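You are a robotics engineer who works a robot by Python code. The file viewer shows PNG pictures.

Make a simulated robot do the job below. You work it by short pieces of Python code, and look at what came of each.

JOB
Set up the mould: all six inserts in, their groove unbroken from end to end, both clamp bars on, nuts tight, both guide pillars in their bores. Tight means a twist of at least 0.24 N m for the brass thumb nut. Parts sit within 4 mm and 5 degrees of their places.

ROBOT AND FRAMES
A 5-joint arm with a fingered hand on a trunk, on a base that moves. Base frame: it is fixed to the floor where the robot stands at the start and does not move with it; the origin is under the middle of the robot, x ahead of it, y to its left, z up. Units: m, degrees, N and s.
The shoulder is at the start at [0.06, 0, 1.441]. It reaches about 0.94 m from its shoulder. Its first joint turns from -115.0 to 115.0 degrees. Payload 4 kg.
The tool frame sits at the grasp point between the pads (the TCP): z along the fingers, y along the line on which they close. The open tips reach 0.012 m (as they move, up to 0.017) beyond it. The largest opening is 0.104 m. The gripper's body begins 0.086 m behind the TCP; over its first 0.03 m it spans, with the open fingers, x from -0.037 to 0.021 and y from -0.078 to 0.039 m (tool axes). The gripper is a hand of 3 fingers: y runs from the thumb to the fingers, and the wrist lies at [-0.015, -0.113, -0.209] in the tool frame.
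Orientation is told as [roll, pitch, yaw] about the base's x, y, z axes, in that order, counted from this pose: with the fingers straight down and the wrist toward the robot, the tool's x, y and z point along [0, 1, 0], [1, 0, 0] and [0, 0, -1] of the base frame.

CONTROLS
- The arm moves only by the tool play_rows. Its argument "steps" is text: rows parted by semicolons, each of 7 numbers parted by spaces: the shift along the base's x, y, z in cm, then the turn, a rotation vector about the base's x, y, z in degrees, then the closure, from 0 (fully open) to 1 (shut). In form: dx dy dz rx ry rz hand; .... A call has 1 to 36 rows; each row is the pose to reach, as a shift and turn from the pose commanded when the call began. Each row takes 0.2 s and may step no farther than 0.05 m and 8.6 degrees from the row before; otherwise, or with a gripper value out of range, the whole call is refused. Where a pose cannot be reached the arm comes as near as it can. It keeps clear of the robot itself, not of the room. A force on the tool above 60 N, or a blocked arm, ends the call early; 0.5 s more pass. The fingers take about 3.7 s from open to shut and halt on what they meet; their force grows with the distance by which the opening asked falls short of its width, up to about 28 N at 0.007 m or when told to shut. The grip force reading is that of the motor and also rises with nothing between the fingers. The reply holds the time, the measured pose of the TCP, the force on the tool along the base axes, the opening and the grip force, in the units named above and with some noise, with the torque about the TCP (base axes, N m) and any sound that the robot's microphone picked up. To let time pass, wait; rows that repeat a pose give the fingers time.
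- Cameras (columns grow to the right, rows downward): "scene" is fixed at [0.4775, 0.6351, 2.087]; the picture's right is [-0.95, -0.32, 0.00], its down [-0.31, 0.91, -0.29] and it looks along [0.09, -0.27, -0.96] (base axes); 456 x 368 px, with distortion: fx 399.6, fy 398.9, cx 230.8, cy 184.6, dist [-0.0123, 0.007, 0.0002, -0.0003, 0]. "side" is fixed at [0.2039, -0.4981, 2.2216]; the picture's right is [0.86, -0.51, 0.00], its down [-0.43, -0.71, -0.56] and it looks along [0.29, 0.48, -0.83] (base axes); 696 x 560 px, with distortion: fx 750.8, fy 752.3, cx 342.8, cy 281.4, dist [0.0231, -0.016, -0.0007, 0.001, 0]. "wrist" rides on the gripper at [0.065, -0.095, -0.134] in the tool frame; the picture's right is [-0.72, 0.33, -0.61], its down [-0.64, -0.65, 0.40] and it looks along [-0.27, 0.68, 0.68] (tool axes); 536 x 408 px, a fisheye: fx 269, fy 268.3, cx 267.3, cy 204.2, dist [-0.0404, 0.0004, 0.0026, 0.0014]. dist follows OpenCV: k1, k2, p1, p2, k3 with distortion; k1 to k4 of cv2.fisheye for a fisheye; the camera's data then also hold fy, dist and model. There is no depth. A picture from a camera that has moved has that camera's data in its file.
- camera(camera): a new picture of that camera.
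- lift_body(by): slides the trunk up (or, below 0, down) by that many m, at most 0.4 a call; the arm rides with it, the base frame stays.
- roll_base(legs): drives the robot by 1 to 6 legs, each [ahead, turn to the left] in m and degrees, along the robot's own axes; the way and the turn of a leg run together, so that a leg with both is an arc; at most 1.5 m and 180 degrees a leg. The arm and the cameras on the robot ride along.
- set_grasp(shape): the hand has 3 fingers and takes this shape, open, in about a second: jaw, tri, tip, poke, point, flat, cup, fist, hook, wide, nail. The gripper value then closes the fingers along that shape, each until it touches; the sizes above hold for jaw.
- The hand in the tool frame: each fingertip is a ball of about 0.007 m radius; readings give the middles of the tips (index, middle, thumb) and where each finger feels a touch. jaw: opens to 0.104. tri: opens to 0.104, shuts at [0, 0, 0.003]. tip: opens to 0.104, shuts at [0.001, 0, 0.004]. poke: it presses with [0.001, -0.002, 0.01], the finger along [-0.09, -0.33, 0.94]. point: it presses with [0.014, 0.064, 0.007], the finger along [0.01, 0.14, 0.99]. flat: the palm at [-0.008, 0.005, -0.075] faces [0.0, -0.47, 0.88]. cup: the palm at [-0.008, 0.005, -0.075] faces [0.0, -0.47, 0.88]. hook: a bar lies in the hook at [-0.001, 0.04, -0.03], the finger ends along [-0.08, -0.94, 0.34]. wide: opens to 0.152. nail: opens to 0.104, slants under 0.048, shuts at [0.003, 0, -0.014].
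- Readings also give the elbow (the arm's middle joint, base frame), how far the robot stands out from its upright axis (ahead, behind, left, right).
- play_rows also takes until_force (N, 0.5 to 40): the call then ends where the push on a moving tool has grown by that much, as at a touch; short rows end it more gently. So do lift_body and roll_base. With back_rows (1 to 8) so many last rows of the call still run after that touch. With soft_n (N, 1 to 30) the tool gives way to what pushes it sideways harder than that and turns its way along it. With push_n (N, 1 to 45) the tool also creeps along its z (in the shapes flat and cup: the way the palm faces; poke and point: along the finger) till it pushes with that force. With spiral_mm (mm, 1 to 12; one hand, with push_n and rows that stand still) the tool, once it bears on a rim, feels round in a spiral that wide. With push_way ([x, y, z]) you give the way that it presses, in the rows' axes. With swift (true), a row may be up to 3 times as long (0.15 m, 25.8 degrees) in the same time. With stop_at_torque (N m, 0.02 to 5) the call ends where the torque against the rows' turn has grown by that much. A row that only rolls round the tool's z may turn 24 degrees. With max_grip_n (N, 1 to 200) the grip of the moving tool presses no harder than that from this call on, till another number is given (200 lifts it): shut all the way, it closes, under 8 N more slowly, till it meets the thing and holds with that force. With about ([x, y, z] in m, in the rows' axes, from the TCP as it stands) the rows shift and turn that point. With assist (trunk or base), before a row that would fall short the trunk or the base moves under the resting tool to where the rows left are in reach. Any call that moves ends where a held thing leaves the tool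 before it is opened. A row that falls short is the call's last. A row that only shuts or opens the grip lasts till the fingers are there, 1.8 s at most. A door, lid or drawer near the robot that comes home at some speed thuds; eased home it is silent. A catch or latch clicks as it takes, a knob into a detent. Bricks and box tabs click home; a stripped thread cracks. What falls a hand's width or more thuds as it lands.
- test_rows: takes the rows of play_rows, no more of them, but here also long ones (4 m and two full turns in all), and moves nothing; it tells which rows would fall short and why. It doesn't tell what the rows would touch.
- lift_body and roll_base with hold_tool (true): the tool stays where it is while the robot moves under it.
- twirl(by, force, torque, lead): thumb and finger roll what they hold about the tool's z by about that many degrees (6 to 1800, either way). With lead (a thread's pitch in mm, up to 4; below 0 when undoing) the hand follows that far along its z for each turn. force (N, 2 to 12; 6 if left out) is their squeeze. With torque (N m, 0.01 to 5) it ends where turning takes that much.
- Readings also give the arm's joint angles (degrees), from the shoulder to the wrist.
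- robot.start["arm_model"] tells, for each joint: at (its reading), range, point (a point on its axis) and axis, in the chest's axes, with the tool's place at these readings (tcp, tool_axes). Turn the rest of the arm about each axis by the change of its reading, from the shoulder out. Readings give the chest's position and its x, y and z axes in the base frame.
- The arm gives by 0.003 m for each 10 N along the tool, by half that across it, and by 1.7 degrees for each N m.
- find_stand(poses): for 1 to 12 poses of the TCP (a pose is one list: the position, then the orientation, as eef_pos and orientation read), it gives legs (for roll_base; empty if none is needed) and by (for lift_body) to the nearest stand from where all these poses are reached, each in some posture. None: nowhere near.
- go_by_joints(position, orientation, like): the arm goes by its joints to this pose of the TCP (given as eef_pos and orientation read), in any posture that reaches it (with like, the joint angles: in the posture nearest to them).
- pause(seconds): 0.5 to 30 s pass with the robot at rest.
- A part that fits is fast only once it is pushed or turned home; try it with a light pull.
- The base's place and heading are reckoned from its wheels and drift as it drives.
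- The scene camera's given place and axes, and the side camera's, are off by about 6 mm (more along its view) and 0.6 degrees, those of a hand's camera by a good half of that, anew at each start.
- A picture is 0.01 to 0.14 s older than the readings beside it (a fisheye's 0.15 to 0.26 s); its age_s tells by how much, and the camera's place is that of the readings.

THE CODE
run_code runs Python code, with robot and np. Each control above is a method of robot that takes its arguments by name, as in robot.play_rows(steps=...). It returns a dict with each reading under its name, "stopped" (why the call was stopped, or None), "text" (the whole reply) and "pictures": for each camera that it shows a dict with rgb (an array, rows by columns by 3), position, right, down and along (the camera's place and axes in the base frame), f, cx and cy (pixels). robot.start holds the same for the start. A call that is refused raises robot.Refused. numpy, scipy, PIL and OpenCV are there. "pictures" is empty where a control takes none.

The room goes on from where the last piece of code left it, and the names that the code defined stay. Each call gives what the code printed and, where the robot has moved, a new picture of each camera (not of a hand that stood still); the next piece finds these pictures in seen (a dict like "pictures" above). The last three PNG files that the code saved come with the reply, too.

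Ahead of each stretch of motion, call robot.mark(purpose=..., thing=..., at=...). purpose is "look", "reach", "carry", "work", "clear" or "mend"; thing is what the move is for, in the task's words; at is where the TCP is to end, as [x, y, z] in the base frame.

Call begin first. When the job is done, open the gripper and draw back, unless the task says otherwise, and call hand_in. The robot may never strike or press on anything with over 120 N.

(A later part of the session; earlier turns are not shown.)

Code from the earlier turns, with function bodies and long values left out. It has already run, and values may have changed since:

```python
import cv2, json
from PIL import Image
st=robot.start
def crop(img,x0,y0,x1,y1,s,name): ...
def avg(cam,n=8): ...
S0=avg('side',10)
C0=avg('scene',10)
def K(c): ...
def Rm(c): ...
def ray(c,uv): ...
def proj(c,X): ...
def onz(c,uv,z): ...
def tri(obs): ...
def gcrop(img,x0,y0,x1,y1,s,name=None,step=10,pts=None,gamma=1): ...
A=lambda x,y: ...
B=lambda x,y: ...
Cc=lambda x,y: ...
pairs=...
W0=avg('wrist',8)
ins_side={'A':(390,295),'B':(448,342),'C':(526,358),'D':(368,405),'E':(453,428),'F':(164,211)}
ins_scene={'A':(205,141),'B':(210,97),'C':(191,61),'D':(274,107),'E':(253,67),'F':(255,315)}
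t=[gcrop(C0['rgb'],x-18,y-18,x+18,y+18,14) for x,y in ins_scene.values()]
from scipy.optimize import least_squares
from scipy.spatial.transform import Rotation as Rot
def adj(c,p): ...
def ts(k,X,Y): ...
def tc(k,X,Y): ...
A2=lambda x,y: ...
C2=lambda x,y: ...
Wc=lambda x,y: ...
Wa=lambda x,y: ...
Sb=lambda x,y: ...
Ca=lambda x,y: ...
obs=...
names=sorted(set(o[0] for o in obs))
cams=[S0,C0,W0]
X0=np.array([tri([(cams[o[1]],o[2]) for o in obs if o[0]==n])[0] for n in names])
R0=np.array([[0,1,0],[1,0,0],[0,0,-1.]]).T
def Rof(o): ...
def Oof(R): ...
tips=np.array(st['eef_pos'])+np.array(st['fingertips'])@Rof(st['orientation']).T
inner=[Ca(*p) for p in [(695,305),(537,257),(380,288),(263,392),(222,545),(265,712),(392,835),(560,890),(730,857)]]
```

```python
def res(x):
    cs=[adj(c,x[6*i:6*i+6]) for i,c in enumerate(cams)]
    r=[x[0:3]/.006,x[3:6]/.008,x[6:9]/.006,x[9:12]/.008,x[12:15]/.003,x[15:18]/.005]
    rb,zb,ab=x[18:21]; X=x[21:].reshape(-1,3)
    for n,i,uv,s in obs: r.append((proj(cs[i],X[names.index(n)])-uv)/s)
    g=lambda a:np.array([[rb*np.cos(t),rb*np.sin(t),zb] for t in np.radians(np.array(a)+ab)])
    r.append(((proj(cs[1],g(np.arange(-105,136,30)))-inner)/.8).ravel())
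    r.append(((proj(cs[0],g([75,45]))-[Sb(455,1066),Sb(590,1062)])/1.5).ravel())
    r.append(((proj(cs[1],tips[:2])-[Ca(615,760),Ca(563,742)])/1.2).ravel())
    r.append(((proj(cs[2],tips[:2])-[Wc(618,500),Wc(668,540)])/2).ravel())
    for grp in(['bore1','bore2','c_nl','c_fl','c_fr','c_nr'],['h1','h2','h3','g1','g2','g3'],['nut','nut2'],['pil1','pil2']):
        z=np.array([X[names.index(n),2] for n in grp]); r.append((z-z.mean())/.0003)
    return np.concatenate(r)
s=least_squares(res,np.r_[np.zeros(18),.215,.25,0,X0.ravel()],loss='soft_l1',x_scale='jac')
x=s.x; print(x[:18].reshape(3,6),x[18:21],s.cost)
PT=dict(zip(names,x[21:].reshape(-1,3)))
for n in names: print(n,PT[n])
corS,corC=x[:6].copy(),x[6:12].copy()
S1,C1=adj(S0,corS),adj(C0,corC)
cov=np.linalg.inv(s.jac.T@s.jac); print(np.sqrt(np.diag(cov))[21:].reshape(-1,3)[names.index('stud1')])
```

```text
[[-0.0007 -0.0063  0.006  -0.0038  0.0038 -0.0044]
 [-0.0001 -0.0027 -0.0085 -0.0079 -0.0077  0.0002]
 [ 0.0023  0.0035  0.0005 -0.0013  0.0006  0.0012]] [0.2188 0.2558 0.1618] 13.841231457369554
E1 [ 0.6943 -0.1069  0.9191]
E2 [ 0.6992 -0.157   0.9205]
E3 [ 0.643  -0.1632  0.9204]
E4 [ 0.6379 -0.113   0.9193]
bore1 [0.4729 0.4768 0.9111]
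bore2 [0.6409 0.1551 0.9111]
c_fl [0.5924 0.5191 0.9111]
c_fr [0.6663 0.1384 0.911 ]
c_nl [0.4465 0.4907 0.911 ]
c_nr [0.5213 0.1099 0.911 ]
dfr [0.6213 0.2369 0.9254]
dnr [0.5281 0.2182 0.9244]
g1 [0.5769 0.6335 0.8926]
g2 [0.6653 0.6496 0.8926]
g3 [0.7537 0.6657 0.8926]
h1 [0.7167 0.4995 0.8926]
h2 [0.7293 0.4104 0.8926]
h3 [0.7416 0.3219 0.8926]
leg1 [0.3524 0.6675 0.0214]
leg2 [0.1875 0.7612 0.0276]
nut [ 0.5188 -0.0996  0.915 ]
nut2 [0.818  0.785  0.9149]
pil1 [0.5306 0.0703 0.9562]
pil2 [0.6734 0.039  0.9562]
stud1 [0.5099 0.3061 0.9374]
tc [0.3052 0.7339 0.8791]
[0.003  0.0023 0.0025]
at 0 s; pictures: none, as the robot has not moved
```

```python
def rect(c,ctr,az,z,hw,hh,ppm,gamma=1):
    # picture: up = direction az, left = az+90
    a=np.radians(az);u=np.array([np.cos(a),np.sin(a),0]);v=np.array([-np.sin(a),np.cos(a),0])
    W=int(2*hw*ppm);H=int(2*hh*ppm)
    jj,ii=np.meshgrid(np.arange(W),np.arange(H))
    X=np.array([ctr[0],ctr[1],z])+((H/2-ii)/ppm/1000)[...,None]*u+((W/2-jj)/ppm/1000)[...,None]*v
    uv=proj(c,X.reshape(-1,3)).reshape(H,W,2).astype(np.float32)
    im=cv2.remap(c['rgb'],uv[...,0],uv[...,1],cv2.INTER_CUBIC)
    if gamma!=1: im=(255*(im/255.)**gamma).astype(np.uint8)
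    stp=10 if ppm>=2.5 else 50
    for m in range(-int(hw//stp)*stp,int(hw)+1,stp):
        x=int(round(W/2-m*ppm)); cv2.line(im,(x,0),(x,7),(255,0,0),1); cv2.putText(im,str(m),(x-10,18),0,.33,(255,0,0),1)
    for m in range(-int(hh//stp)*stp,int(hh)+1,stp):
        y=int(round(H/2-m*ppm)); cv2.line(im,(0,y),(7,y),(255,0,0),1); cv2.putText(im,str(m),(9,y+4),0,.33,(255,0,0),1)
    return im
cs=np.array([PT[k] for k in('c_nl','c_fl','c_fr','c_nr')]); MC=cs.mean(0)
d=(cs[0]+cs[1]-cs[2]-cs[3])/2; MA=np.degrees(np.arctan2(d[1],d[0]))-90
print(MC,(PT['bore1']+PT['bore2'])/2,MA,np.linalg.norm(d),np.linalg.norm((cs[1]+cs[2]-cs[0]-cs[3])/2))
# corners listed: far-left, far-right, near-right, near-left (near = red mark)
cor={'A':[(131,272),(127,141),(391,140),(402,274)],'B':[(696,64),(873,101),(835,340),(650,305)],'C':[(1397,345),(1149,335),(1130,78),(1370,91)],
'D':[(376,834),(162,850),(137,577),(346,563)],'E':[(751,903),(570,698),(795,528),(977,726)],'F':[(1092,665),(1267,588),(1376,752),(1200,828)]}
INS={};t=[];t2=[]
for k,v in cor.items():
    q=onz(S1,[ts(k,*p) for p in v],.92); c=q.mean(0); u=(q[0]+q[1]-q[2]-q[3])/2; w=(q[0]+q[3]-q[1]-q[2])/2
    az=np.degrees(np.angle(complex(u[0],u[1])+complex(w[0],w[1])*-1j))
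    print(k,c,az.round(1),np.linalg.norm(u).round(4),np.linalg.norm(w).round(4),'turn',((MA-az+180)%360-180).round(1)); INS[k]=(c,az)
    t.append(rect(S1,c,az,.92,32,45,4)); t2.append(rect(C1,c,az,.92,32,45,4))
Image.fromarray(np.vstack([np.hstack(t),np.hstack(t2)])).save('a.png')
Image.fromarray(np.vstack([rect(S1,MC,MA,.911,205,85,3.6),rect(C1,MC,MA,.911,205,85,3.6)])).save('b.png')
Image.fromarray(np.vstack([rect(S1,MC,MA,.886,900,450,.8),rect(C1,MC,MA,.886,900,450,.8)])).save('c.png')
```

```text
[0.5566 0.3145 0.911 ] [0.5569 0.3159 0.9111] 11.050480235389358 0.3879293678411145 0.14818588914905376
A [0.7295 0.174  0.92  ] 148.9 0.0556 0.0328 turn -137.8
B [0.7678 0.0214 0.92  ] 45.7 0.0563 0.0363 turn -34.6
C [ 0.8758 -0.0888  0.92  ] -124.4 0.0567 0.0475 turn 135.5
D [ 0.5565 -0.011   0.92  ] -116.9 0.0561 0.0402 turn 128.0
E [ 0.6686 -0.1351  0.92  ] -173.8 0.0564 0.05 turn -175.1
F [0.4137 0.6284 0.92  ] 91.0 0.0562 0.0426 turn -79.9
at 0 s; pictures: a.png, b.png, c.png
```

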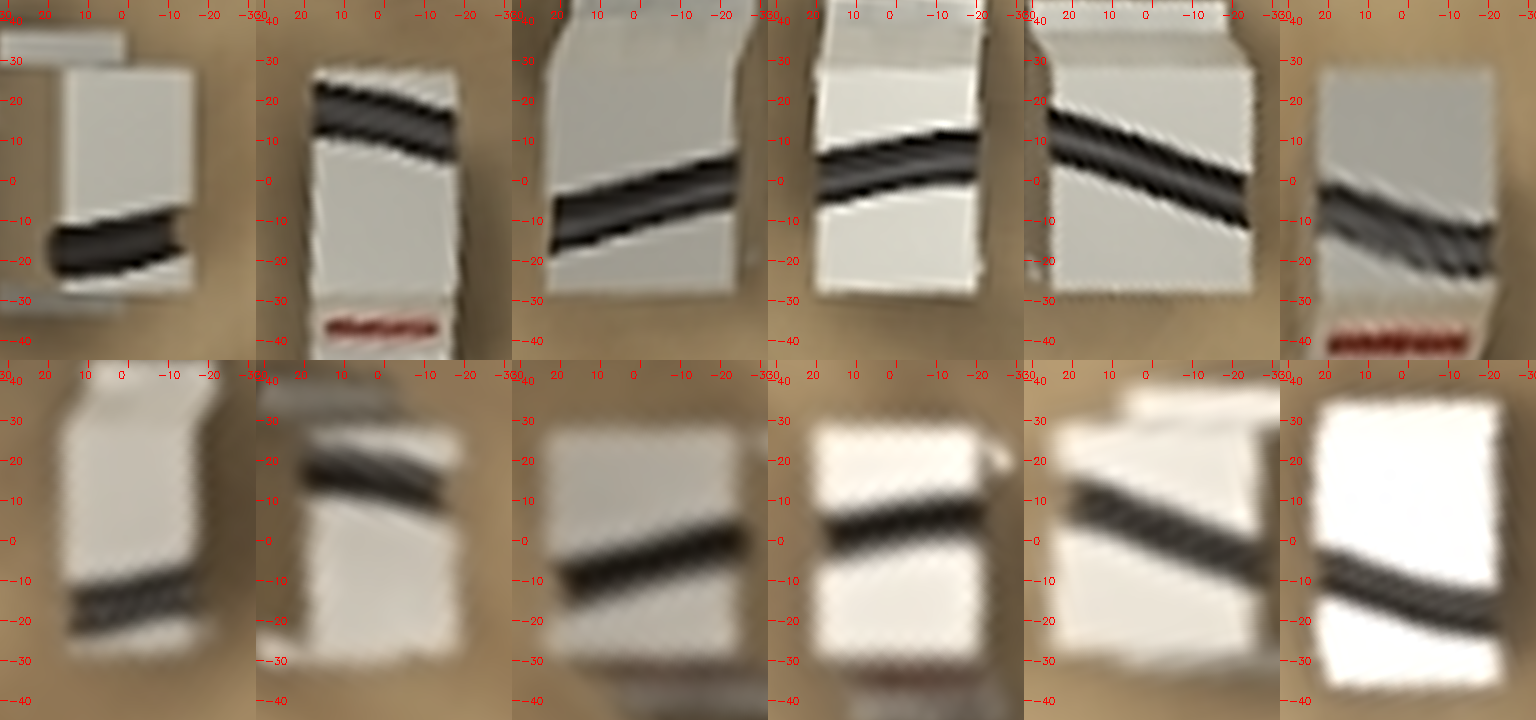

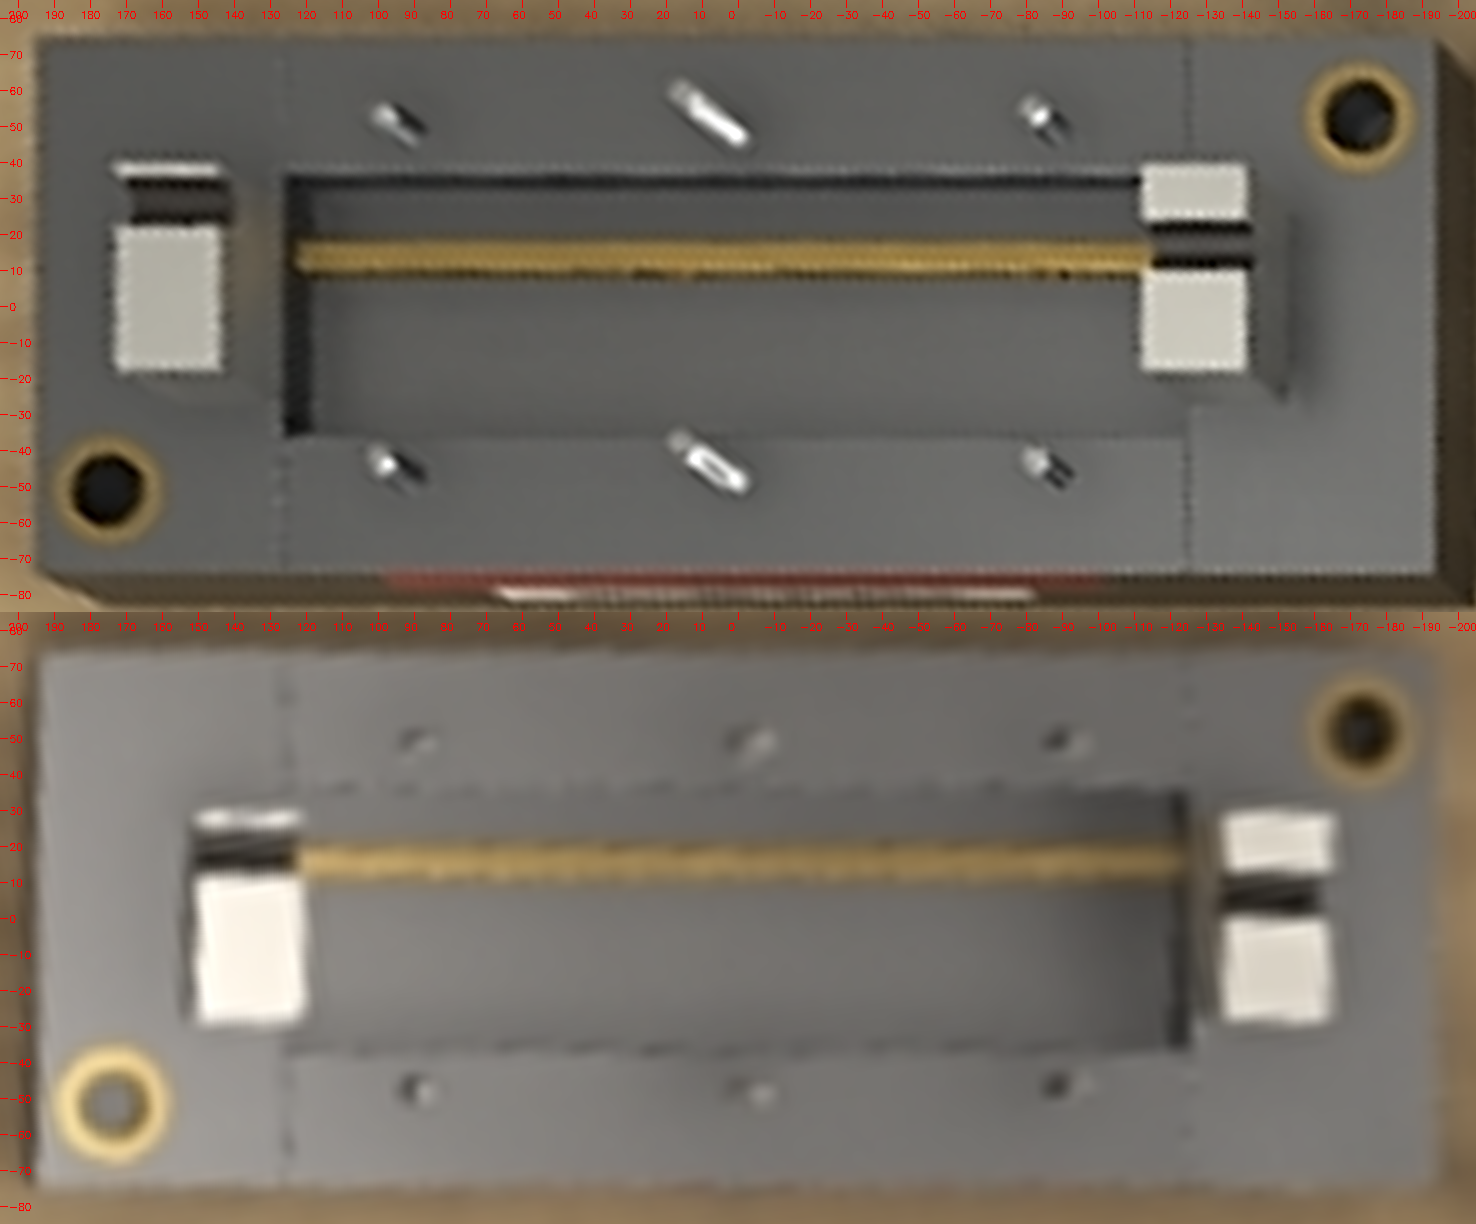

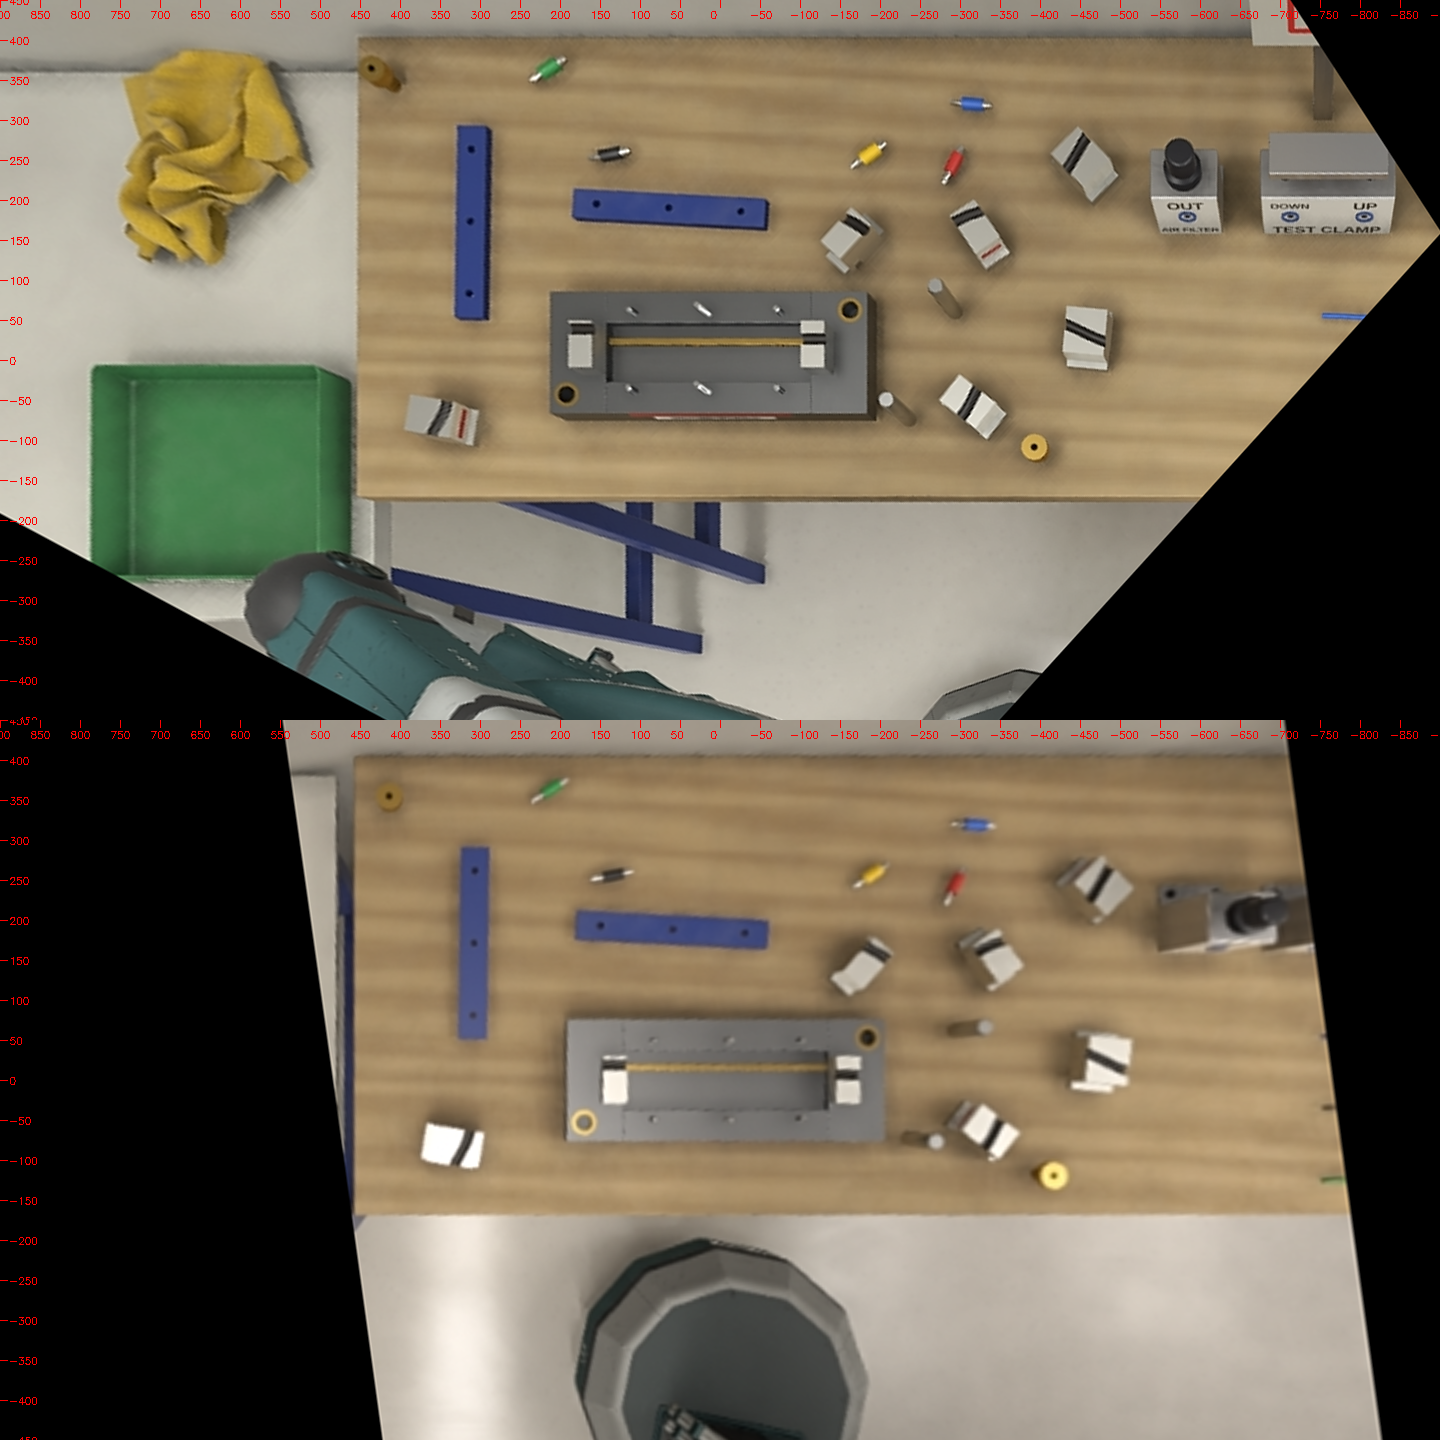

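```python
aM=np.radians(MA); U=np.array([np.cos(aM),np.sin(aM),0]); V=np.array([-np.sin(aM),np.cos(aM),0])
def toM(X): X=np.array(X); d=X-np.r_[MC[:2],0]; return np.stack([d@U,d@V,X[...,2]],-1)
def frM(q): q=np.array(q,float); return np.r_[MC[:2],0]+q[...,0:1]*U+q[...,1:2]*V+q[...,2:3]*np.array([0,0,1.])
for n in names: print(n,(toM(PT[n])*1000).round(1))
for k,(c,az) in INS.items(): print(k,(toM(c)*1000).round(1),round(az-MA,1))
print('robot',toM([0,0,0]))
for a,b in [(A(248,335),Cc(429,1088)),(A(290,374),Cc(434,1037)),(A(675,750),Cc(486,638)),(A(721,791),Cc(490,592)),(A(823,710),Cc(400,580)),(A(777,669),Cc(394,626))]:
    X,e=tri([(S1,a),(C1,b)]); print('block',(toM(X)*1000).round(1),e)
print('column',onz(C1,[Ca(643,395),Ca(547,772),Ca(745,842)],.256))
for z in (1.2,1.25,1.3,1.34): print('chest',z,onz(S1,[Sb(395,940),Sb(385,800),Sb(340,640),Sb(180,420),Sb(350,995),Sb(50,1138)],z)[:,:2].round(3).tolist())
t=[gcrop(S0['rgb'],x-18,y-18,x+18,y+18,14,gamma=.7) for x,y in [(287,104),(376,451),(334,373),(405,352),(267,290),(302,264)]]
Image.fromarray(np.vstack([np.hstack(t[:3]),np.hstack(t[3:])])).save('a.png')
t=[gcrop(C0['rgb'],x-12,y-12,x+12,y+12,20,gamma=.7) for x,y in [(98,322),(292,87),(275,128),(235,107),(258,198),(226,194)]]
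Image.fromarray(np.vstack([np.hstack(t[:3]),np.hstack(t[3:])])).save('b.png')
gcrop(S0['rgb'],285,275,415,370,11,'c.png',gamma=.7);
```

```text
E1 [  54.3 -440.   919.1]
E2 [  49.6 -490.1  920.5]
E3 [  -6.8 -485.4  920.4]
E4 [  -2.2 -435.2  919.3]
bore1 [-51.  175.3 911.1]
bore2 [  52.1 -172.6  911.1]
c_fl [ 74.3 193.9 911.1]
c_fr [  73.9 -193.8  911. ]
c_nl [-74.3 194.  911. ]
c_nr [ -73.9 -194.1  911. ]
dfr [ 48.6 -88.6 925.4]
dnr [-46.5 -89.1 924.4]
g1 [ 81.  309.2 892.6]
g2 [170.9 308.  892.6]
g3 [260.7 306.9 892.6]
h1 [192.6 150.9 892.6]
h2 [187.8  61.  892.6]
h3 [182.9 -28.2 892.6]
leg1 [-132.8  385.5   21.4]
leg2 [-276.7  509.1   27.6]
nut [-116.5 -399.2  915. ]
nut2 [346.7 411.7 914.9]
pil1 [ -72.3 -234.7  956.2]
pil2 [  61.8 -292.8  956.2]
stud1 [-47.5   0.7 937.4]
tc [-166.4  459.8  879.1]
A [ 142.8 -171.   920. ] 137.8
B [ 151.  -328.2  920. ] 34.6
C [ 235.9 -457.   920. ] -135.5
D [ -62.5 -319.4  920. ] -128.0
E [  23.8 -462.7  920. ] -184.9
F [-80.2 335.5 920. ] 79.9
robot [-0.6066 -0.202   0.    ]
block [-28.2 154.2 938.3] [array([-0.44,  0.1 ]), array([-0.33, -0.2 ])]
block [-27.6 125.  938.9] [array([-0.3 ,  0.06]), array([-0.23, -0.14])]
block [ -27.9 -124.6  935.5] [array([-0.52,  0.17]), array([-0.33, -0.2 ])]
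block [ -27.5 -153.2  939.3] [array([-0.14,  0.03]), array([-0.11, -0.06])]
block [  28.  -153.2  939.9] [array([ 0.09, -0.06]), array([0.02, 0.02])]
block [  28.3 -124.3  936.1] [array([-0.18,  0.05]), array([-0.14, -0.08])]
column [[-0.0347 -0.137   0.256 ]
 [-0.0307  0.1377  0.256 ]
 [-0.1629  0.1409  0.256 ]]
chest 1.2 [[0.126, -0.064], [0.148, 0.002], [0.161, 0.092], [0.136, 0.256], [0.099, -0.077], [-0.037, -0.068]]
chest 1.25 [[0.13, -0.086], [0.151, -0.023], [0.163, 0.063], [0.139, 0.219], [0.104, -0.098], [-0.025, -0.089]]
chest 1.3 [[0.134, -0.107], [0.153, -0.048], [0.165, 0.034], [0.142, 0.182], [0.109, -0.119], [-0.013, -0.11]]
chest 1.34 [[0.137, -0.124], [0.155, -0.067], [0.166, 0.01], [0.145, 0.152], [0.113, -0.135], [-0.004, -0.127]]
at 0 s; pictures: a.png, b.png, c.png
```

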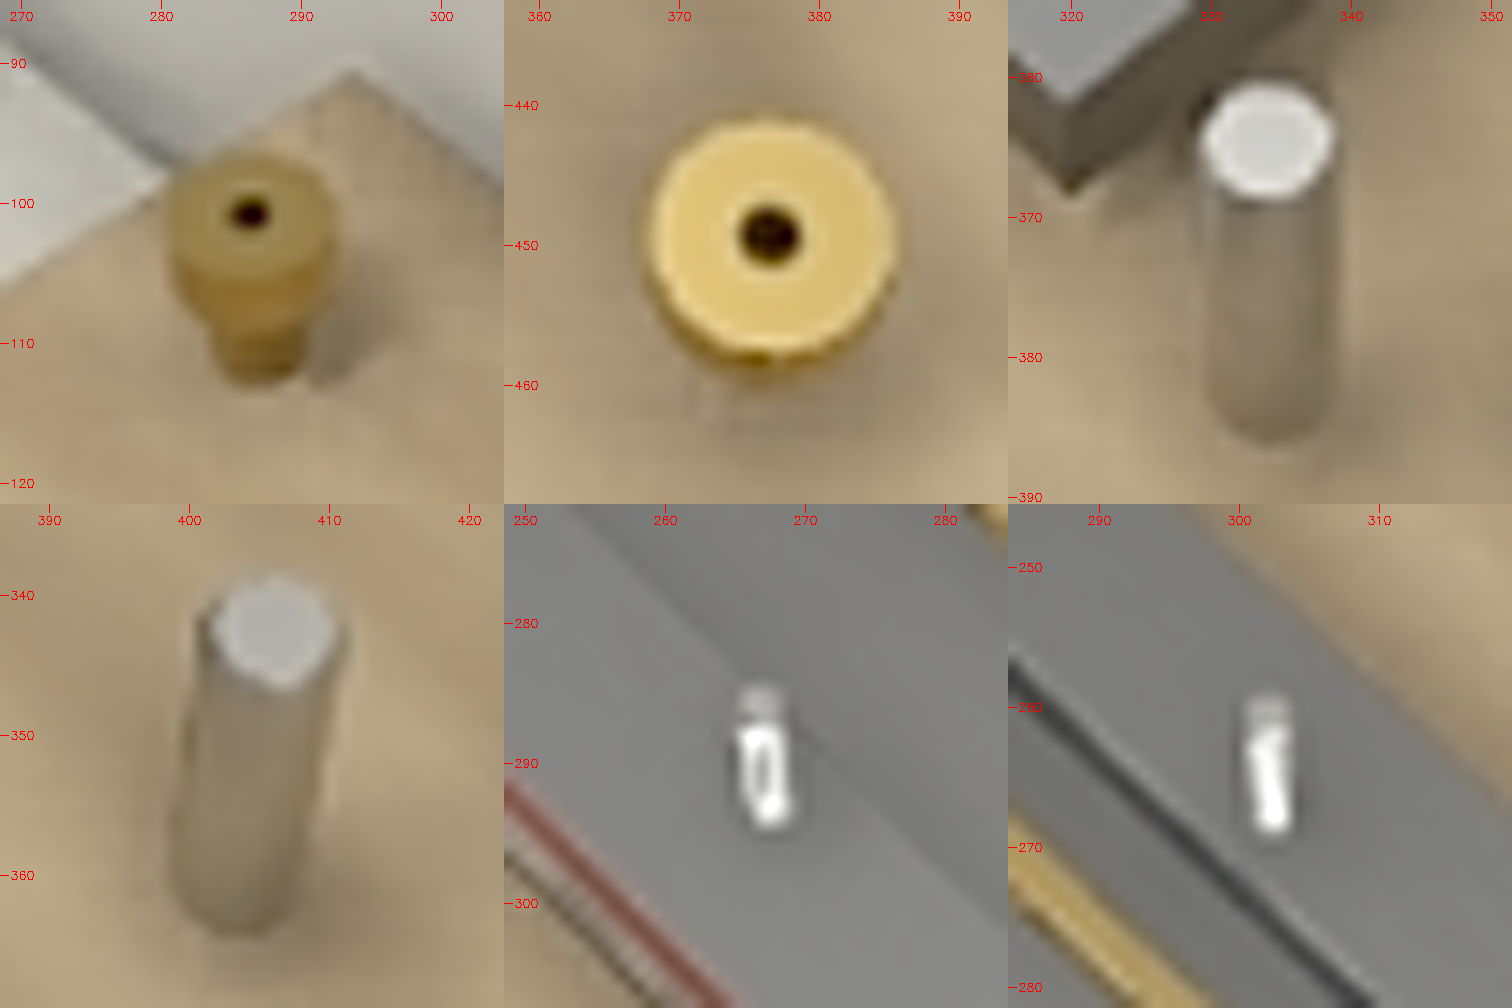

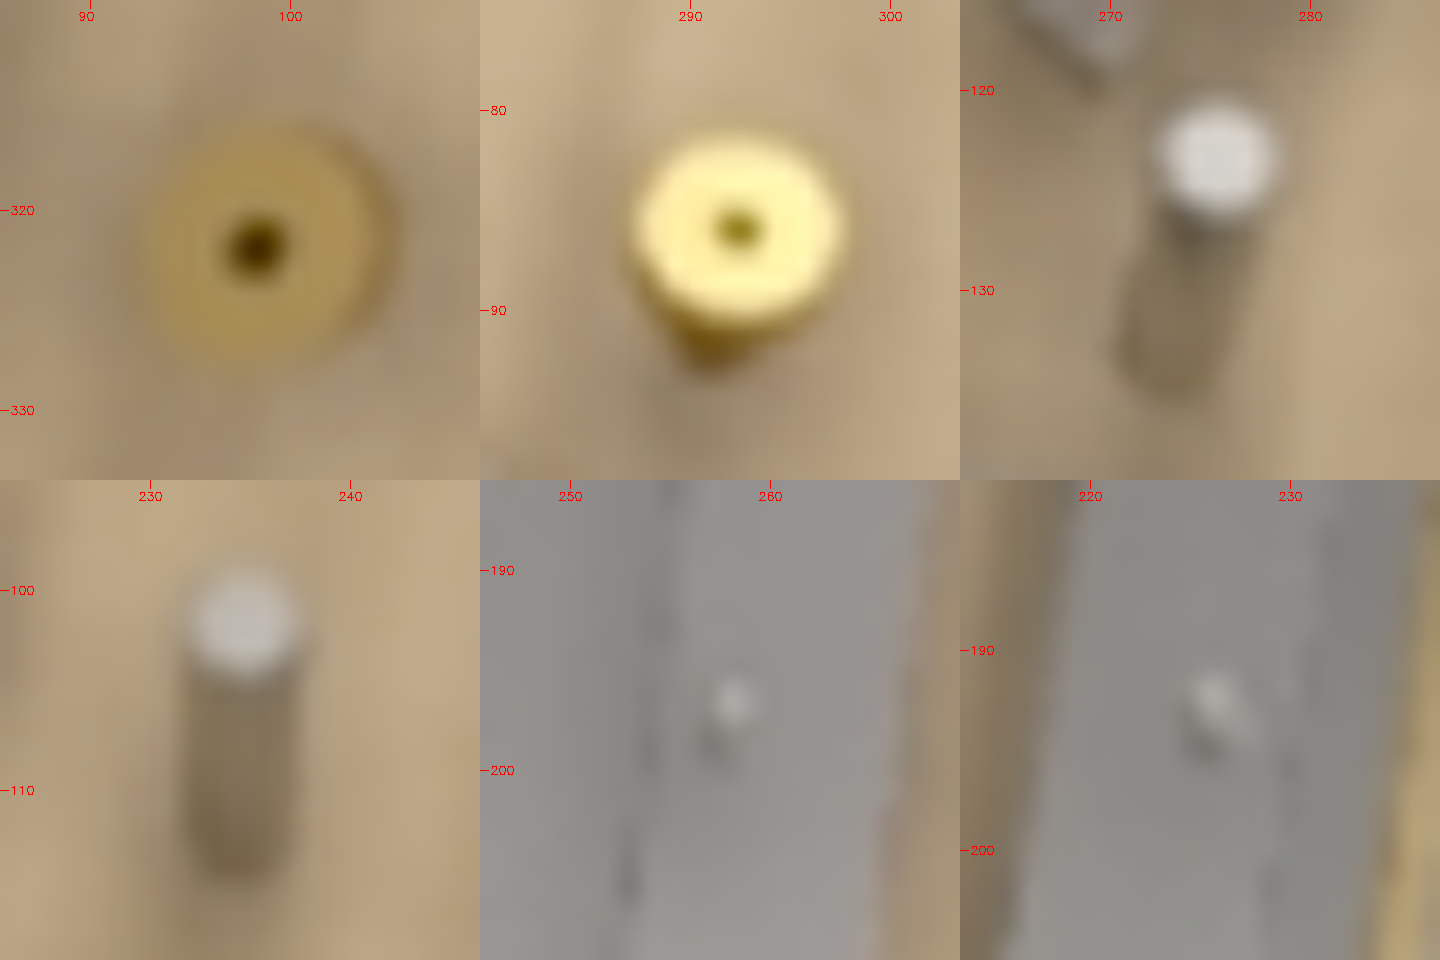

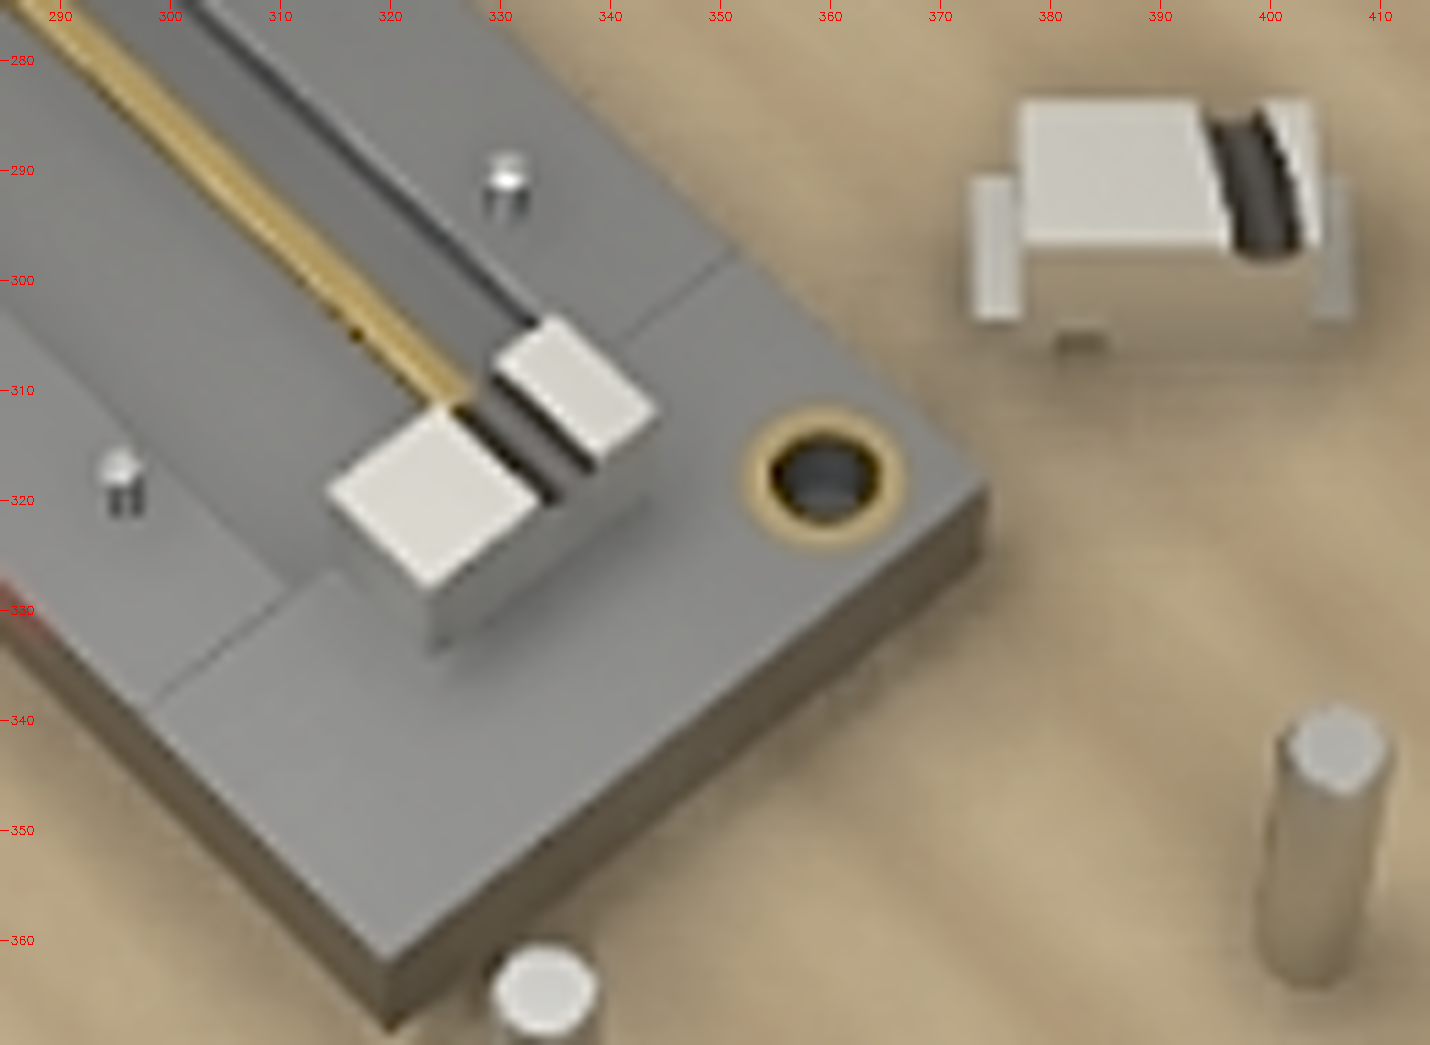

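```python
def vert(c,uv,xy):
    d=ray(c,uv);p=np.array(c['position']); t=((np.array(xy[:2])-p[:2])@d[:2])/(d[:2]@d[:2]); return (p+t*d)[2]
Sc=lambda x,y:(285+x/11-.5,275+y/11-.5)
print('table',vert(S1,Sc(390,1033),onz(S1,Sc(388,962),.911)),vert(S1,Sc(985,556),onz(S1,Sc(990,486),.911)))
print('blocktop',vert(S1,Sc(430,588),onz(S1,Sc(432,658),.911)))
p0=onz(S1,Sc(1024,247),.92);p1=onz(S1,Sc(1323,247),.92); e=(p1-p0)/np.linalg.norm(p1-p0); nn=np.cross(e,[0,0,1])
def onpl(c,uv,p,n): d=ray(c,uv); return c['position']+d*((p-c['position'])@n)/(d@n)
for q in [(974,320),(1354,320),(1056,335),(1107,335),(1056,357),(1107,357),(1265,260)]:
    X=onpl(S1,Sc(*q),p0,nn); print(q,round((X-(p0+p1)/2)@e*1000,1),X[2].round(4))
T=lambda i,X,Y,L=[(287,104),(376,451),(334,373),(405,352),(267,290),(302,264)]:(L[i][0]-18+(X-504*(i%3))/14-.5,L[i][1]-18+(Y-504*(i//3))/14-.5)
dd=lambda a,b,z:np.linalg.norm(onz(S1,a,z)-onz(S1,b,z)).round(4)
print('nut d',dd(T(1,648,236),T(1,897,236),.915),'collar',dd(T(0,213,340),T(0,308,340),.89),'head low z',vert(S1,T(0,253,270),PT['nut2']),'foot',vert(S1,T(0,260,355),PT['nut2']))
print('pillar d',dd(T(2,1203,300),T(2,1337,300),.92),dd(T(3,180,790),T(3,322,790),.92),'bore',dd(Sc(770,477),Sc(881,477),.911))
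print('stud top',vert(S1,T(4,760,703),frM([-.048,0,0])),vert(S1,T(5,1268,712),frM([.048,0,0])),'d',dd(T(4,738,760),T(4,788,760),.92))
print('dowel top',vert(S1,Sc(120,462),frM([-.048,-.09,0])),'d',dd(Sc(106,495),Sc(145,495),.92))
from scipy.ndimage import map_coordinates, gaussian_filter1d
def edge_meas(c,P0,P1,srch=2.5,mask=None,seg=10,trim=2.0):
    a,b=proj(c,P0),proj(c,P1); L=np.linalg.norm(b-a)
    if L<2*trim+2: return []
    t0=trim/L; ns=max(1,int(round((L-2*trim)/seg))); out=[]; im=c.setdefault('_f',c['rgb'].astype(np.float32))
    H,W=im.shape[:2]
    for i in range(ns):
        ta=t0+(1-2*t0)*i/ns; tb=t0+(1-2*t0)*(i+1)/ns
        tt=np.linspace(ta,tb,11); X=P0+tt[:,None]*(P1-P0); uv=proj(c,X)
        d=uv[-1]-uv[0]; d/=np.linalg.norm(d); n=np.array([-d[1],d[0]])
        s=np.arange(-srch-1.5,srch+1.51,.125); g=(uv[:,None,:]+s[None,:,None]*n).astype(np.float32)
        if g[...,0].min()<1 or g[...,1].min()<1 or g[...,0].max()>W-2 or g[...,1].max()>H-2: continue
        if mask is not None and mask[np.round(uv[:,1]).astype(int),np.round(uv[:,0]).astype(int)].any(): continue
        pr=cv2.remap(im,g[...,0],g[...,1],cv2.INTER_CUBIC).mean(0)
        gr=np.linalg.norm(gaussian_filter1d(pr,4,axis=0,order=1,mode='nearest'),axis=1)*8
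        ok=[j for j in range(1,len(s)-1) if abs(s[j])<=srch and gr[j]>=gr[j-1] and gr[j]>=gr[j+1]]
        if not ok: continue
        j=max(ok,key=lambda j:gr[j]*np.exp(-.5*(s[j]/srch)**2))
        if gr[j]<4: continue
        dl=.5*(gr[j-1]-gr[j+1])/(gr[j-1]-2*gr[j]+gr[j+1]-1e-9)
        out.append((tt[5],uv[5]+n*(s[j]+dl*.125),n,gr[j]))
    return out
def fit_edges(model,p0,sig,srchs=(3,2,1.5),seg=8,verbose=False,extra=None):
    # model(p) -> list of (cam,P0,P1,mask)
    p0=np.array(p0,float); sig=np.array(sig,float); z=np.zeros(len(p0))
    for sr in srchs:
        E=model(p0+z*sig); M=[]
        for i,(c,a,b,mk) in enumerate(E):
            m=edge_meas(c,a,b,sr,mk,seg)
            if m: M.append((i,np.array([q[0] for q in m]),np.array([q[1] for q in m]),np.array([q[2] for q in m]),np.minimum(1,np.array([q[3] for q in m])/15)))
        def f(z):
            E=model(p0+z*sig); r=[z]
            for i,t,uv,n,w in M:
                c,a,b,_=E[i]; r.append(((proj(c,a+t[:,None]*(b-a))-uv)*n).sum(1)*w/.25)
            if extra: r.append(extra(p0+z*sig))
            return np.concatenate(r)
        s=least_squares(f,z,loss='cauchy' if sr<2.6 else 'soft_l1',f_scale=1.5); z=s.x
    r=s.fun[len(z):]; sd=np.sqrt(np.diag(np.linalg.inv(s.jac.T@s.jac+1e-9*np.eye(len(z)))))*sig
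    return p0+z*sig,dict(n=len(r),med=float(np.median(abs(r))*.25) if len(r) else None,sd=sd,M=M)
def draw(c,E,box=None,s=6,name=None,gamma=1,pad=12):
    L=[proj(c,a+np.linspace(0,1,12)[:,None]*(b-a)) for a,b in E]
    if box is None:
        al=np.vstack(L); H,W=c['rgb'].shape[:2]; box=(max(0,int(al[:,0].min())-pad),max(0,int(al[:,1].min())-pad),min(W,int(al[:,0].max())+pad),min(H,int(al[:,1].max())+pad))
    im=gcrop(c['rgb'],*box,s,gamma=gamma,step=10 if s>=4 else 20); ov=im.copy()
    for l in L: cv2.polylines(ov,[np.clip((((l-box[:2]+.5)*s-.5)*16),-1e6,1e6).astype(np.int32)],False,(0,255,0),1,cv2.LINE_AA,4)
    im=cv2.addWeighted(im,.35,ov,.65,0)
    if name: Image.fromarray(im).save(name)
    return im
Rz=lambda a:Rot.from_euler('z',a,degrees=True).as_matrix()
def rectE(hu,hv,z,cu=0,cv_=0):
    q=np.array([[hu,hv,z],[hu,-hv,z],[-hu,-hv,z],[-hu,hv,z]],float)+[cu,cv_,0]; return [(q[i],q[(i+1)%4]) for i in range(4)]
def xf(E,R,t): return [(R@a+t,R@b+t) for a,b in E]
for c in(S1,C1): c['_f']=c['rgb'].astype(np.float32)
# plate: outline, pocket, end blocks
def mE(p): return xf(rectE(p[3],p[4],0)+rectE(p[5],p[6],0)+rectE(p[7],p[8],p[10],0,p[9])+rectE(p[7],p[8],p[10],0,-p[9]),Rz(p[2]),np.array([p[0],p[1],p[11]]))
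p,inf=fit_edges(lambda p:[(c,a,b,None) for c in(S1,C1) for a,b in mE(p)],[MC[0],MC[1],MA,.074,.194,.036,.125,.028,.014,.139,.027,.911],[.003,.003,1]+[.002]*9,srchs=(1.5,1))
print(p,inf['sd'],inf['med']); draw(S1,mE(p),name='a.png')
```

```text
table 0.8834864808690959 0.8854562844231688
blocktop 0.9363406575206177
(974, 320) -36.6 0.8943
(1354, 320) 35.7 0.8943
(1056, 335) -20.8 0.8889
(1107, 335) -11.1 0.8889
(1056, 357) -20.5 0.8809
(1107, 357) -10.7 0.8809
(1265, 260) 17.5 0.9155
nut d 0.0325 collar 0.0171 head low z 0.9013923152080523 foot 0.8809601726680705
pillar d 0.0185 0.0199 bore 0.0206
stud top 0.939727787740074 0.9386098052921392 d 0.0074
dowel top 0.9278293860550071 d 0.0072
[ 0.5564  0.3148 10.9961  0.0746  0.1943  0.0369  0.1256  0.0283  0.0142  0.1395  0.0266  0.9121] [0.0001 0.0001 0.0409 0.0001 0.0001 0.0002 0.0003 0.0003 0.0002 0.0002 0.0004 0.0003] 0.11444478398079494
at 0 s; pictures: a.png
```

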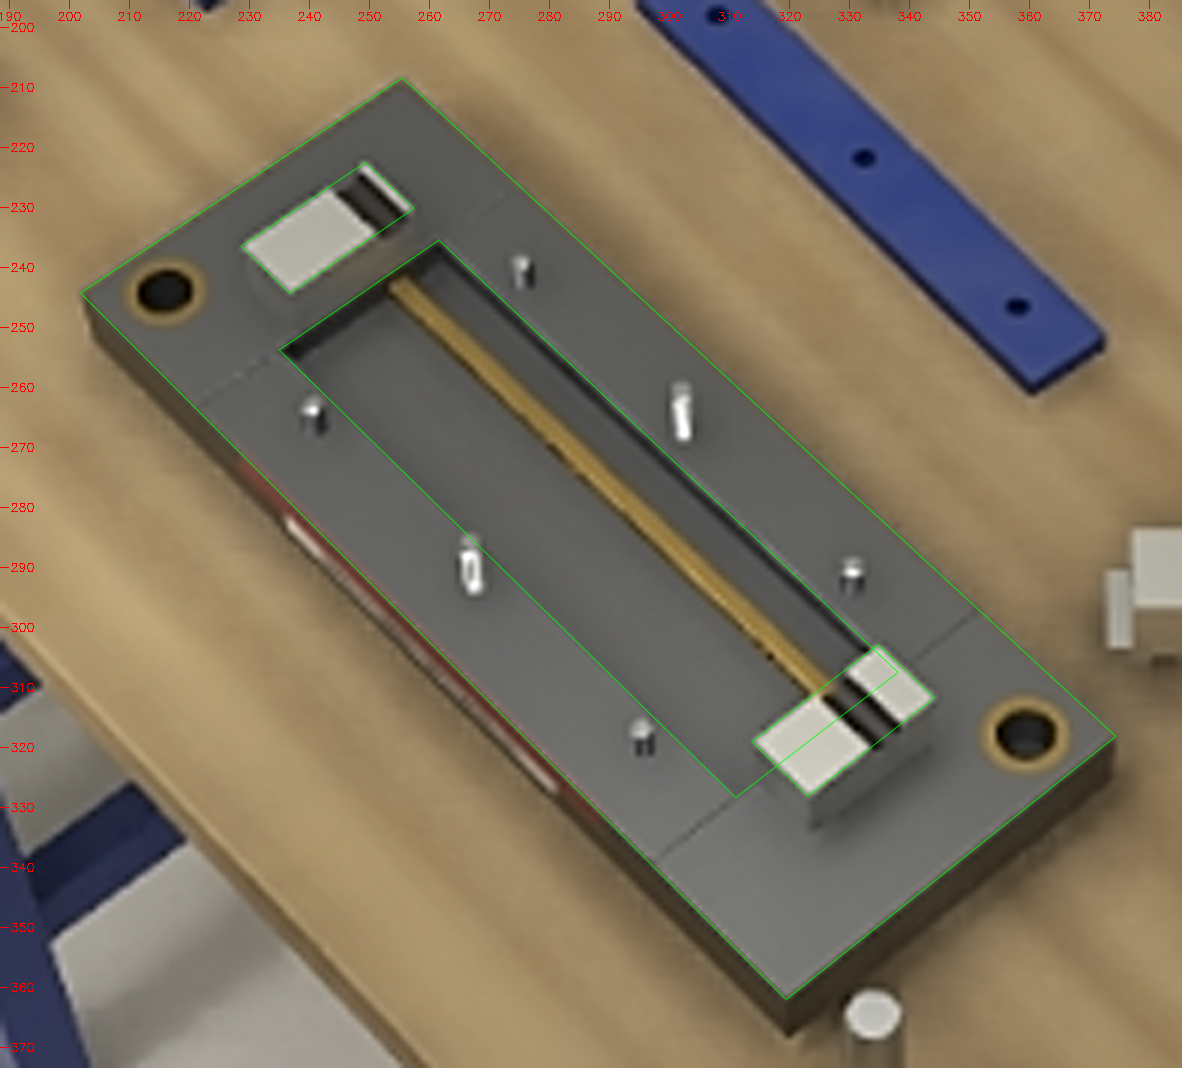

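```python
MC=np.array([p[0],p[1],p[11]]); MA=p[2]; aM=np.radians(MA); U=np.array([np.cos(aM),np.sin(aM),0]); V=np.array([-np.sin(aM),np.cos(aM),0])
AM=st['arm_model']; JI=[0,1,3,5,6]
def FKc(q):
    R=np.eye(3);t=np.zeros(3)
    for j,a in zip(JI,q):
        ax=np.array(AM['axis'][j]);ax/=np.linalg.norm(ax);pt=np.array(AM['point'][j])
        Rj=Rot.from_rotvec(ax*np.radians(a-AM['at'][j])).as_matrix()
        t=t+R@(pt-Rj@pt);R=R@Rj
    return R@np.array(AM['tcp'])+t, R@Rot.from_matrix(np.array(AM['tool_axes']).T).as_matrix()
L=[robot.camera(camera='scene') for i in range(12)]
print(L[0].keys())
for k in('eef_pos','orientation','joint angles','robot x, y, heading','chest position','force','fingertips'):
    if k in L[0]: a=np.array([l[k] for l in L]); print(k,a.mean(0),a.std(0))
print(L[0]['text'])
for ph in(0,12,20,28,168,-168):
    for pit in((143,) if abs(ph)<90 else (217,)):
        P_,R_=FKc([0,70,pit-70-(20 if pit<180 else 70),(20 if pit<180 else 70),ph]); print(ph,P_,Oof(R_))
def iE(w,H=.038,hf=.012): return rectE(.028,w/2,0)
WI={}
for k,(c,az) in INS.items():
    w0={'A':.032,'B':.036,'C':.047,'D':.04,'E':.05,'F':.043}[k]
    f=lambda p:xf(rectE(p[5],p[4]/2,0),Rz(p[3]),p[:3])
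    q,inf=fit_edges(lambda p:[(cc,a,b,None) for cc in(S1,C1) for a,b in f(p)],[*c,az,w0,.028],[.002,.002,.002,2,.002,.001],srchs=(1,1),seg=6)
    print(k,toM(q[:3]),round(q[3]-MA,1),q[4:],inf['sd']); WI[k]=q
```

```text
dict_keys(['stopped', 'text', 'taken', 'pictures'])
taken
0 [ 0.823   0.0149 -0.2899] [ 0.0143 -0.0024  0.0011]
12 [ 0.8261  0.0219 -0.2876] [ 7.2031  0.6012 -9.5572]
20 [ 0.8288  0.0261 -0.2855] [ 11.8983   1.6616 -15.8569]
28 [ 0.832   0.0297 -0.2832] [ 16.4533   3.227  -22.055 ]
168 [ 0.5047 -0.0076 -0.4067] [  -7.1947    0.6089 -170.4368]
-168 [ 0.4997 -0.0223 -0.4029] [  7.1806   0.6053 170.4466]
A [ 0.1429 -0.1714  0.9204] 137.9 [0.0325 0.028 ] [0.0003 0.0003 0.0006 0.9083 0.0004 0.0003]
B [ 0.1512 -0.3287  0.9202] 34.4 [0.0362 0.028 ] [0.0004 0.0003 0.0008 0.9095 0.0004 0.0003]
C [ 0.2368 -0.457   0.9194] -134.0 [0.0461 0.0282] [0.0004 0.0004 0.0008 0.8552 0.0005 0.0005]
D [-0.0621 -0.3196  0.9199] -127.7 [0.0404 0.0279] [0.0003 0.0004 0.0009 0.6251 0.0004 0.0002]
E [ 0.0243 -0.4629  0.9197] -185.6 [0.05  0.028] [0.0003 0.0002 0.0007 0.559  0.0004 0.0002]
F [-0.0811  0.3349  0.92  ] 79.9 [0.0448 0.0282] [0.0003 0.0011 0.0013 0.9418 0.0005 0.0003]
at 0 s; pictures: none, as the robot has not moved
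```

```python
L=[robot.camera(camera='wrist')['pictures']['wrist'] for i in range(6)]
print(np.array([np.r_[l['position'],l['along']] for l in L]).std(0))
Lr=st; LOG=[]
def rec(r,show=True):
    global Lr; Lr=r; LOG.append({k:v for k,v in r.items() if k!='pictures'})
    if show: print('t',r['time'],'M',(toM(r['eef_pos'])*1000).round(1),'o',r['orientation'],'F',r['force'],'T',r['ft_torque'],'w',r['gripper_width'],'g',r['grasp_force'],'q',[r['joint angles'][i] for i in JI],'stop',r['stopped'])
    return r
def baseM(r=None):
    x,y,h=(r or Lr)['robot x, y, heading']; return np.r_[toM([x,y,0])[:2],h-MA]
LANE=-.40
b=baseM(); turn=90-b[2]; h0=np.radians(b[2]); Rr=(LANE-b[0])/(1-np.sin(h0)); v1=b[1]+Rr*np.cos(h0)
Bm=toM(WI['B'][:3]); azB=WI['B'][3]-MA
vs=Bm[1]-(Bm[0]-LANE)*np.tan(np.radians(azB))-.015/np.cos(np.radians(azB))-.06
legs=[[Rr*np.radians(turn),turn],[vs-v1,0]]; print(b,legs,vs,np.hypot(Bm[0]-LANE,Bm[1]-vs-.06))
robot.mark(purpose='reach',thing='first insert',at=WI['B'][:3].tolist())
r=rec(robot.roll_base(legs=legs)); print(r['text']); print(baseM())
```

```text
[0. 0. 0. 0. 0. 0.]
[ -0.6059  -0.2034 -10.7961] [[np.float64(0.3050117879907293), np.float64(100.79613692561864)], [np.float64(-0.7516908160400184), 0]] -0.7848192447143016 0.6787650715793823
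t 8.3 M [-703.6 -637.8  954.8] o [2.9, -28.4, 166.6] F [1.1, -0.4, -0.6] T [0.04, -0.03, 0.01] w 0.1038 g 0.0 q [-70.6, 100.2, 129.0, -114.7, 2.7] stop None
time: 8.3
eef_pos: [-0.0126, -0.4455, 0.9548]
orientation: [2.9, -28.4, 166.6]
force: [1.1, -0.4, -0.6]
ft_torque: [0.04, -0.03, 0.01]
gripper_width: 0.1038
grasp_force: 0.0
shape: jaw
fingertips: [[0.0061, 0.0582, 0.0027], [-0.0115, 0.0595, 0.0046], [0.0005, -0.0587, 0.0014]]
joint angles: [-70.6, 100.2, 0.0, 129.0, 0.0, -114.7, 2.7]
elbow: [-0.0507, -0.4241, 1.3469]
trunk travel left (down, up): [-0.954, 0.036]
robot x, y, heading: [0.2788, -0.5434, 98.8]
stands out: [0.286, 0.286, 0.391, 0.326]
chest position: [0.2787, -0.5417, 1.4413]
chest axes: [[-0.1495, 0.9888, -0.0008], [-0.9888, -0.1495, -0.0002], [-0.0003, 0.0008, 1.0]]
cut short: leg 1
[-0.4362 -0.7895 87.8039]
at 8 s; pictures: scene, wrist, side
```

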